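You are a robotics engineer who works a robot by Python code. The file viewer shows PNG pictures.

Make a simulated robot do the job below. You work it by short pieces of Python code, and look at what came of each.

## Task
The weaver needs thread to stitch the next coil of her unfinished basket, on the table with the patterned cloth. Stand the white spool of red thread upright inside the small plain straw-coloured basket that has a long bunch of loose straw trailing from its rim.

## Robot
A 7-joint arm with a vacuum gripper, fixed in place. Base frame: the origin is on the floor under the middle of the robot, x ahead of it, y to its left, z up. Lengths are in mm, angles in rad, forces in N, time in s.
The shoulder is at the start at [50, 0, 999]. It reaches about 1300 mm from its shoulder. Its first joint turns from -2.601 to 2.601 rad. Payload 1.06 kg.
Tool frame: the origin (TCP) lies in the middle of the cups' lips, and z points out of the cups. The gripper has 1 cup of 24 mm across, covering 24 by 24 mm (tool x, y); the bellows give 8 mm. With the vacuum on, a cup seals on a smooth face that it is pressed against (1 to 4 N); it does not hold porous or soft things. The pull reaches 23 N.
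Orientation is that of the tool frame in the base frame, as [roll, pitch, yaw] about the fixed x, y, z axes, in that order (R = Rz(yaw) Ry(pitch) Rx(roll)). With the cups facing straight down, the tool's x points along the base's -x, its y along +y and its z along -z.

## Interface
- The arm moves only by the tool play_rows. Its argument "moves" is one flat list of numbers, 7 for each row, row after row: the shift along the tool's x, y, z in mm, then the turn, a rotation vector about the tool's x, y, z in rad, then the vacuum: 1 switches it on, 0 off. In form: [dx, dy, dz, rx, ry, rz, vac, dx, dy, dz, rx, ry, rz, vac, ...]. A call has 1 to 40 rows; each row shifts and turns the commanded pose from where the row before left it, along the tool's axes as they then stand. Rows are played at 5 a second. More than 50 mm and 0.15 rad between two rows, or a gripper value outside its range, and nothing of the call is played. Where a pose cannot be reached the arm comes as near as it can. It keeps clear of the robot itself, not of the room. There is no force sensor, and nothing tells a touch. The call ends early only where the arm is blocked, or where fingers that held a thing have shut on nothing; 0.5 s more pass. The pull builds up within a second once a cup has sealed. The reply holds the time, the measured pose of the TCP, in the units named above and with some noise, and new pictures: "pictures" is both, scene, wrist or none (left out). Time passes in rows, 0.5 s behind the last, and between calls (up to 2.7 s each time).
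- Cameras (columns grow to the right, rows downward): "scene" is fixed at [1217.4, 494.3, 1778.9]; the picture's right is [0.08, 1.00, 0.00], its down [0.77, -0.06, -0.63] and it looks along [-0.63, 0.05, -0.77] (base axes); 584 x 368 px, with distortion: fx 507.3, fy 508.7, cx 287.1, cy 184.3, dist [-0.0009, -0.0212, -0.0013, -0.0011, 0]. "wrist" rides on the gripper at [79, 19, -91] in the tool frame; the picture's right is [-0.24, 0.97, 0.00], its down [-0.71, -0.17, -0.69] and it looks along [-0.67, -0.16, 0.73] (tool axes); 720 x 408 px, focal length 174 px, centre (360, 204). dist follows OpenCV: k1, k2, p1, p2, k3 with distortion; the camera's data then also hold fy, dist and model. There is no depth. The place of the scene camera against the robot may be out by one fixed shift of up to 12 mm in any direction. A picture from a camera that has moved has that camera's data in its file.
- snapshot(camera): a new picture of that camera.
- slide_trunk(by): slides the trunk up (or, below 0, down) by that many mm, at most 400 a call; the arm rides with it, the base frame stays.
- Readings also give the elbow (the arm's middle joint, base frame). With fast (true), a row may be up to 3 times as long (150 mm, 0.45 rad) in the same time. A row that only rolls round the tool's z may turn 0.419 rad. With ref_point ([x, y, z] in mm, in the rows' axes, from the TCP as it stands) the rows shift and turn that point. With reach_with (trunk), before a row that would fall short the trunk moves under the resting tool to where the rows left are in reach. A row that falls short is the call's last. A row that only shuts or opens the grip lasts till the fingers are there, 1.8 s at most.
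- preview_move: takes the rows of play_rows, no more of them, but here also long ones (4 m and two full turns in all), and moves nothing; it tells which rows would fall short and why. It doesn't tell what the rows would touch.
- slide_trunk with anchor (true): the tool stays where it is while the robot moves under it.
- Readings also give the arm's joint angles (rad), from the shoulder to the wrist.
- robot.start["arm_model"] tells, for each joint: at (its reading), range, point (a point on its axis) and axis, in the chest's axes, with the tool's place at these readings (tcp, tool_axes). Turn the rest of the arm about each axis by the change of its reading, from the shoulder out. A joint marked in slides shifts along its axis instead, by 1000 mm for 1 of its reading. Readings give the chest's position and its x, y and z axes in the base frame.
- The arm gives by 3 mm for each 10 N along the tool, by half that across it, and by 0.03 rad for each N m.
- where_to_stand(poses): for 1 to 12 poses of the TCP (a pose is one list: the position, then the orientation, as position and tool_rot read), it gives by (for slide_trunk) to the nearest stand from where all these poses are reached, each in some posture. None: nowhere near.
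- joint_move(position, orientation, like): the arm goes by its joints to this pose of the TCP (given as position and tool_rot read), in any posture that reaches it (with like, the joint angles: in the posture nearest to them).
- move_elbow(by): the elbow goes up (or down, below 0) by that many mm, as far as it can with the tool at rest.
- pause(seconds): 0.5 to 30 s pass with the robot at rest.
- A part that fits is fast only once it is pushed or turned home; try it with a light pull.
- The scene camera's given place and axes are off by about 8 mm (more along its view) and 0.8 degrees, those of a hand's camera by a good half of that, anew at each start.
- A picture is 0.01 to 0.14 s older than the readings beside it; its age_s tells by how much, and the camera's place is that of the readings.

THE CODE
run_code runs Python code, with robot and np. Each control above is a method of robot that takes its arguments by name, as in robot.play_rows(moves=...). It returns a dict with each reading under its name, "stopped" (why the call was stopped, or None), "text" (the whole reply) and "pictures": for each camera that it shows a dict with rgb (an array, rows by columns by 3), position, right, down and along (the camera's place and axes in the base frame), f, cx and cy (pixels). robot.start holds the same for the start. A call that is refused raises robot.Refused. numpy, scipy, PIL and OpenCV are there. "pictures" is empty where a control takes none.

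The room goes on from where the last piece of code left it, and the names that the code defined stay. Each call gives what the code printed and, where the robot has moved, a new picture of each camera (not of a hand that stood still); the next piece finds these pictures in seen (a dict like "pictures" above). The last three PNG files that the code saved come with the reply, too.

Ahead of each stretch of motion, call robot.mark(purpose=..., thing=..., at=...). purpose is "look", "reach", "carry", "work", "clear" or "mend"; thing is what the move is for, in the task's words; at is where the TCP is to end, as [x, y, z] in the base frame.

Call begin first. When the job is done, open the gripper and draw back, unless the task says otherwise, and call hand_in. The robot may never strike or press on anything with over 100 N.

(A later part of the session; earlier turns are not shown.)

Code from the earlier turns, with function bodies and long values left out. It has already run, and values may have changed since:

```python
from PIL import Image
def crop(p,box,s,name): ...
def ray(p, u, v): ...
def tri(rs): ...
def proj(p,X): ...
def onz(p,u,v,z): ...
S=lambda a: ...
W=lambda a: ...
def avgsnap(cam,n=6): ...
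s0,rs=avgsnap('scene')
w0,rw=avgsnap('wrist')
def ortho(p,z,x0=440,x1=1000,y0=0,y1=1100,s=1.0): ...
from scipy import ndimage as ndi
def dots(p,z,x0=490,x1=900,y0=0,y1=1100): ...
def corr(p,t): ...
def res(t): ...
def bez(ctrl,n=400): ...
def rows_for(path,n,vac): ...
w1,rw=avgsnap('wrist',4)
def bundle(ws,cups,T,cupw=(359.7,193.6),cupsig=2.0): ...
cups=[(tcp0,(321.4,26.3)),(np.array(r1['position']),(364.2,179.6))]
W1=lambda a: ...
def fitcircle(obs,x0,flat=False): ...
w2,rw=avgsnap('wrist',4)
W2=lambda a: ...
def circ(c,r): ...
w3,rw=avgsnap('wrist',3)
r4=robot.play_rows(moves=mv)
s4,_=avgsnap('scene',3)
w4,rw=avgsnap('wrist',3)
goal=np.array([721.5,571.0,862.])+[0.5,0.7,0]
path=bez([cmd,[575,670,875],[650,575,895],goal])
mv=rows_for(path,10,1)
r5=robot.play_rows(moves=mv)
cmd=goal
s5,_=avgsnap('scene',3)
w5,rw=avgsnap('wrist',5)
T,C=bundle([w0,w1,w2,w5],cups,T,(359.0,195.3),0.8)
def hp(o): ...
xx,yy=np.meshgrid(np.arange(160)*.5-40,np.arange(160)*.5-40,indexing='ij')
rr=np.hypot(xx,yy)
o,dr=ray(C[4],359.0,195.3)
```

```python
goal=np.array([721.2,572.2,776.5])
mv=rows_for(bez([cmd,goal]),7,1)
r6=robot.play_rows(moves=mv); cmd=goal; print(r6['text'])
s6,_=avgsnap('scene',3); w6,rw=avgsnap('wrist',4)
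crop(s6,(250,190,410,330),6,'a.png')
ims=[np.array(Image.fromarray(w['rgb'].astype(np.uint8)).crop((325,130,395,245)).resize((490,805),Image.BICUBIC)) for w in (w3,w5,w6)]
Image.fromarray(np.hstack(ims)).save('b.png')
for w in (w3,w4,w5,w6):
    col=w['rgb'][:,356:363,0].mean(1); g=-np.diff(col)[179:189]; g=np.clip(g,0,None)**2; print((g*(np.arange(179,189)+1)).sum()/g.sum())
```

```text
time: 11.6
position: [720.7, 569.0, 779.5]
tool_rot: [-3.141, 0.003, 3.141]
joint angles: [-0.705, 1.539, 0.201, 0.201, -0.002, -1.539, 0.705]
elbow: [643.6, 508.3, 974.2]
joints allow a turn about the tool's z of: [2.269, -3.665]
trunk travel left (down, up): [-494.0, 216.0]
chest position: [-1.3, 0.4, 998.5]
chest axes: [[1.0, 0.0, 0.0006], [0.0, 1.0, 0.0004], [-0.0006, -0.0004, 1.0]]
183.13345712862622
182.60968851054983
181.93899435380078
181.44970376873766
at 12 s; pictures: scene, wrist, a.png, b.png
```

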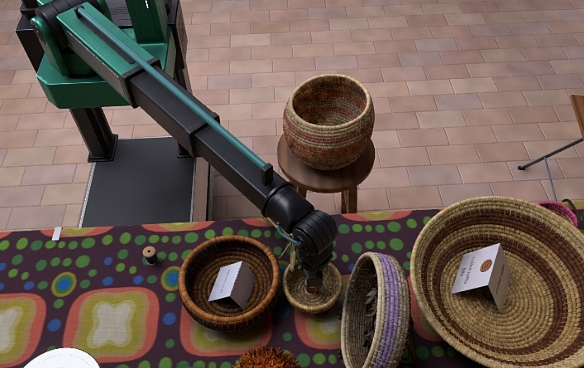

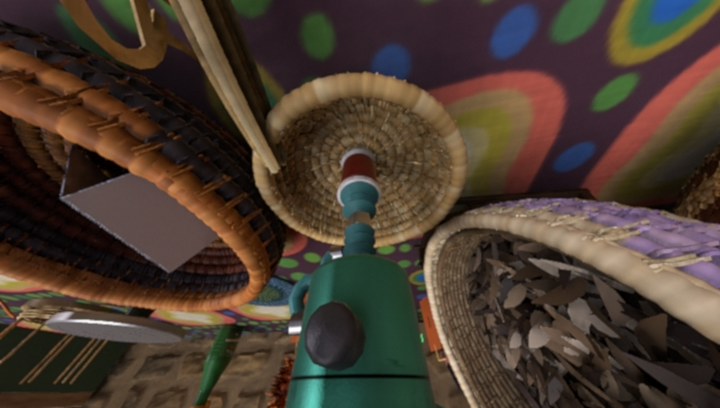

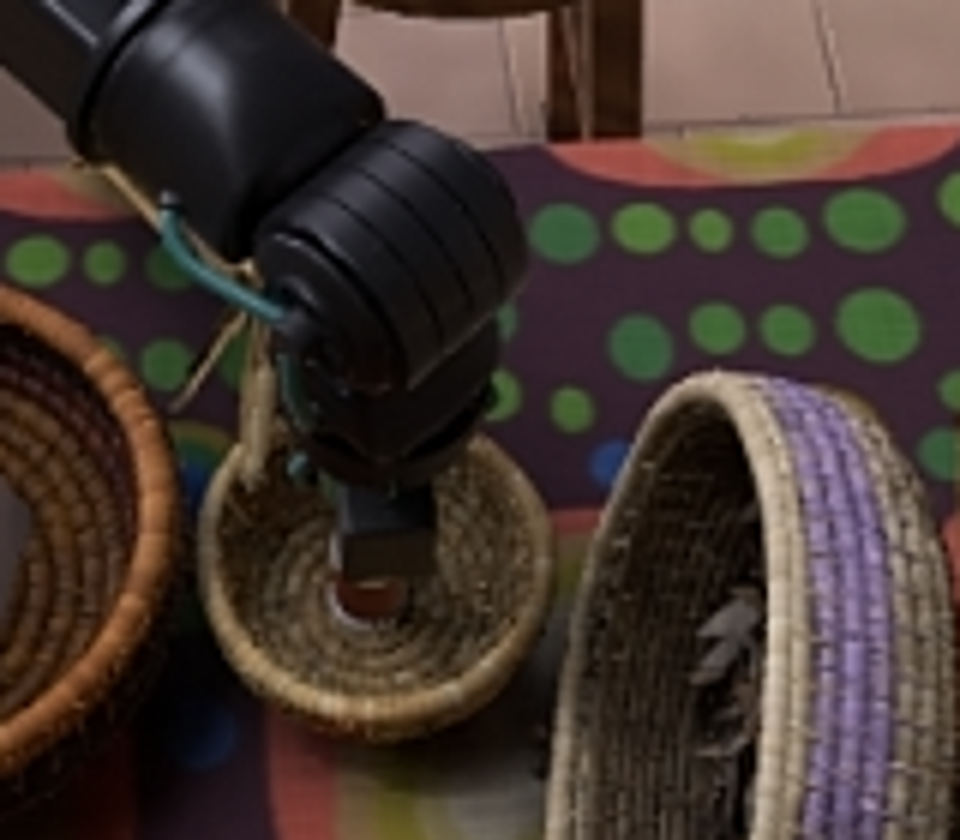

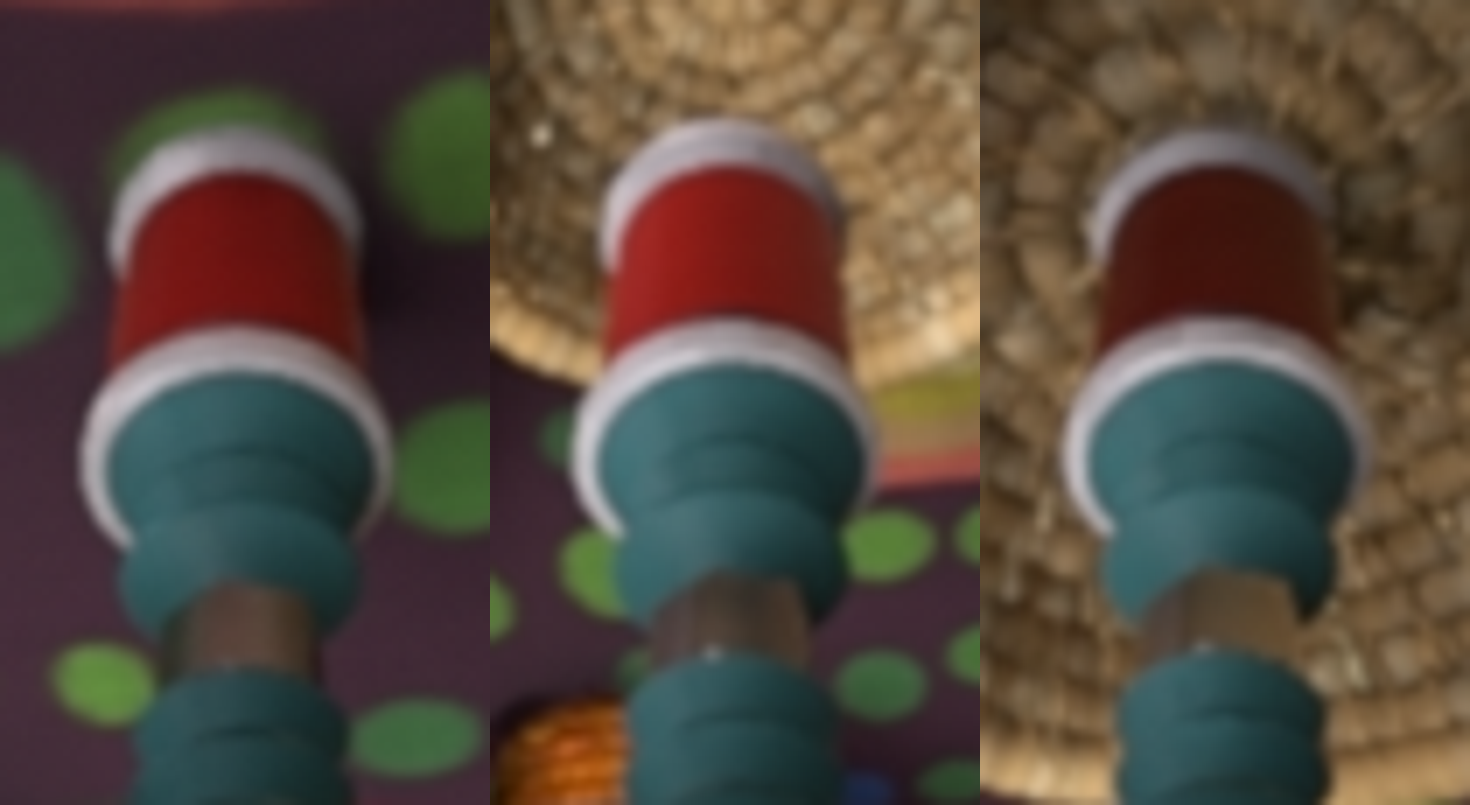

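```python
goal=np.array([660,575,950.])
robot.mark(purpose="clear",thing="white spool of red thread",at=[float(x) for x in goal])
path=np.vstack([bez([cmd,cmd+[0,0,40]],50)[:-1],bez([cmd+[0,0,40],cmd+[0,0,120],goal])])
mv=[0,0,0,0,0,0,0]*5+rows_for(path,10,0)
r7=robot.play_rows(moves=mv); cmd=goal; print(r7['text'])
s7,_=avgsnap('scene',4); w7,rw=avgsnap('wrist',4)
crop(s7,(270,240,360,330),10,'a.png')
crop(w7,(300,80,420,200),8,'b.png')
d=np.abs(s7['rgb']-s0['rgb']).clip(0,85)*3
Image.fromarray(d.astype(np.uint8)).resize((1168,736)).save('c.png')
```

```text
time: 15.5
position: [661.1, 573.8, 948.3]
tool_rot: [3.141, 0.004, 3.14]
joint angles: [-0.754, 1.74, 0.185, 0.185, -0.002, -1.738, 0.754]
elbow: [589.4, 505.6, 1126.3]
joints allow a turn about the tool's z of: [2.269, -3.665]
trunk travel left (down, up): [-494.0, 216.0]
chest position: [-0.8, 0.9, 998.3]
chest axes: [[1.0, 0.0, 0.0], [0.0, 1.0, -0.0001], [0.0, 0.0001, 1.0]]
at 15 s; pictures: scene, wrist, a.png, b.png, c.png
```

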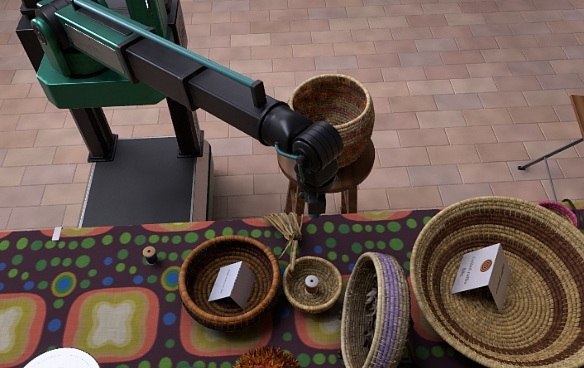

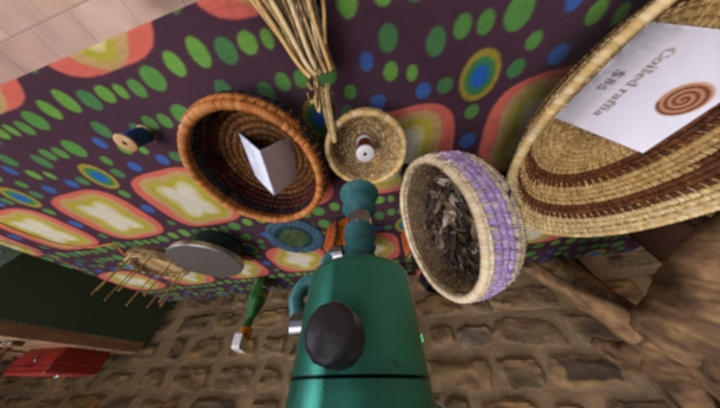

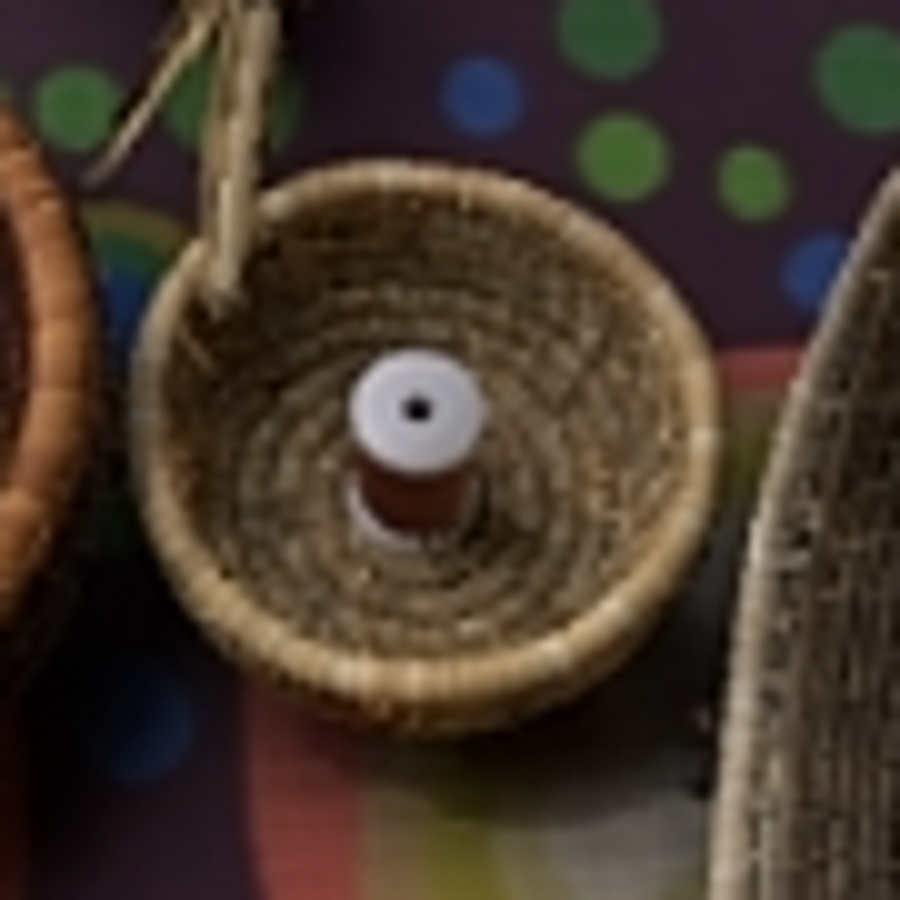

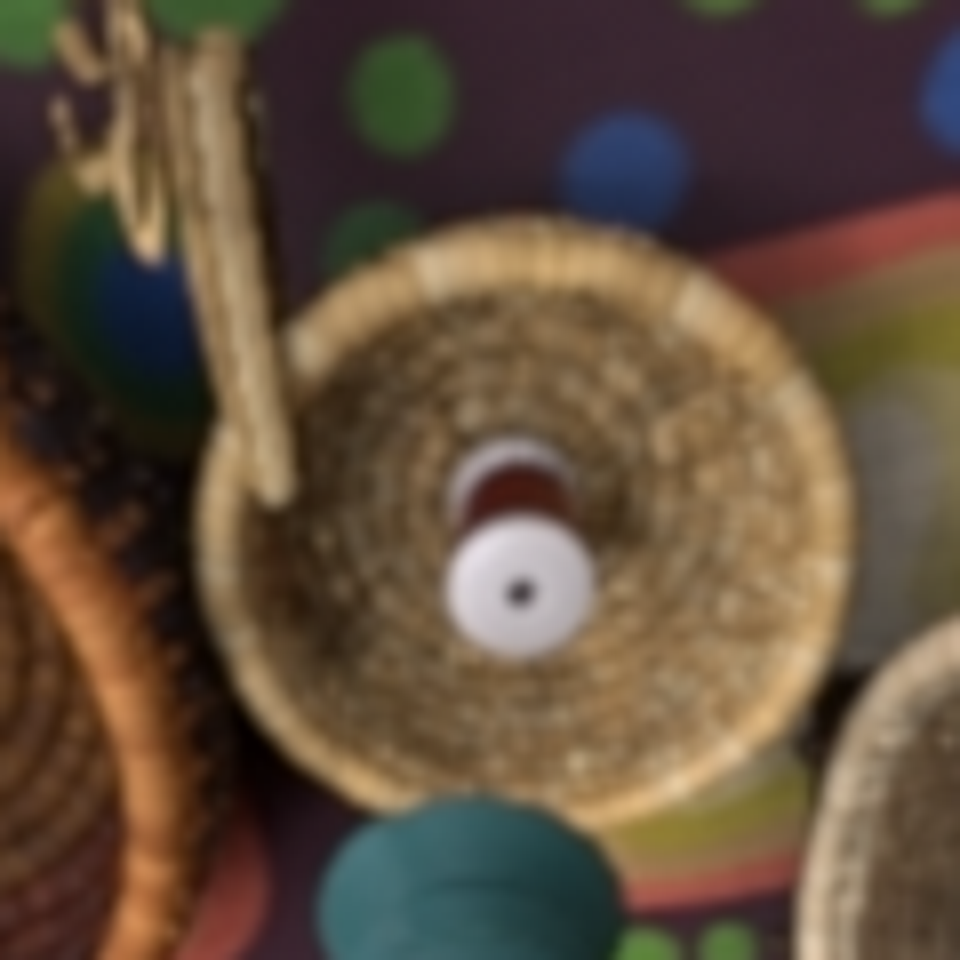

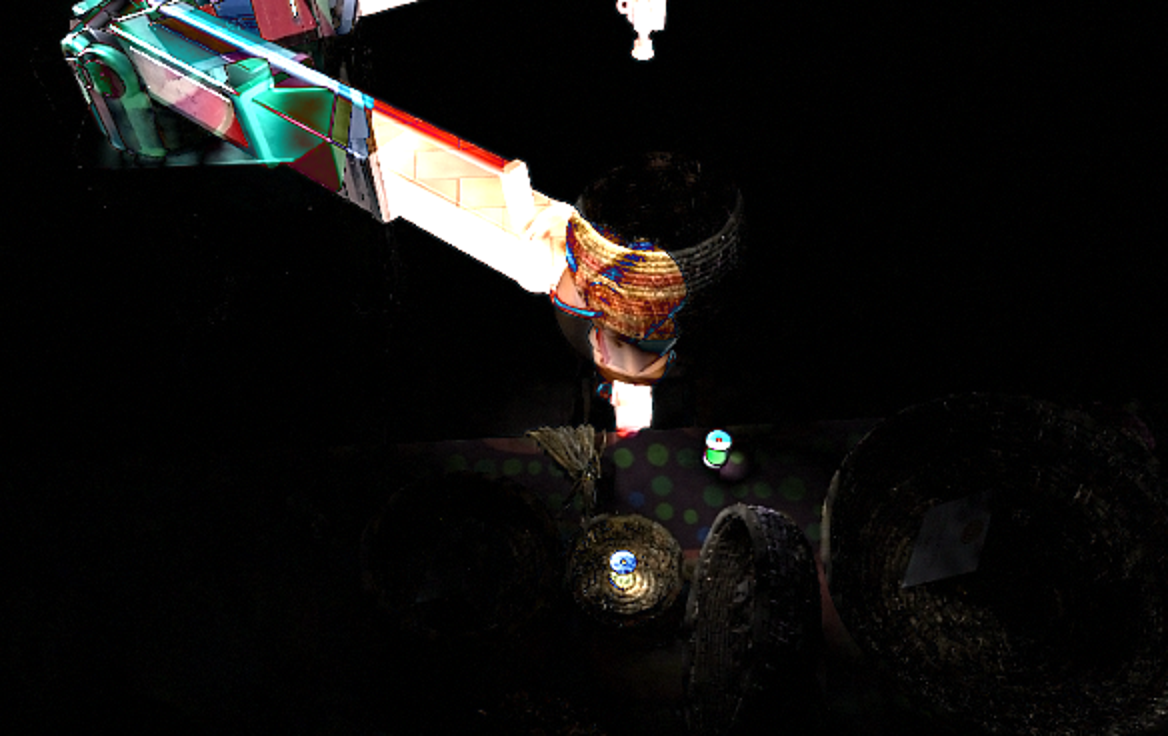

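Request:
hand_in()

```text
Handed in.
```

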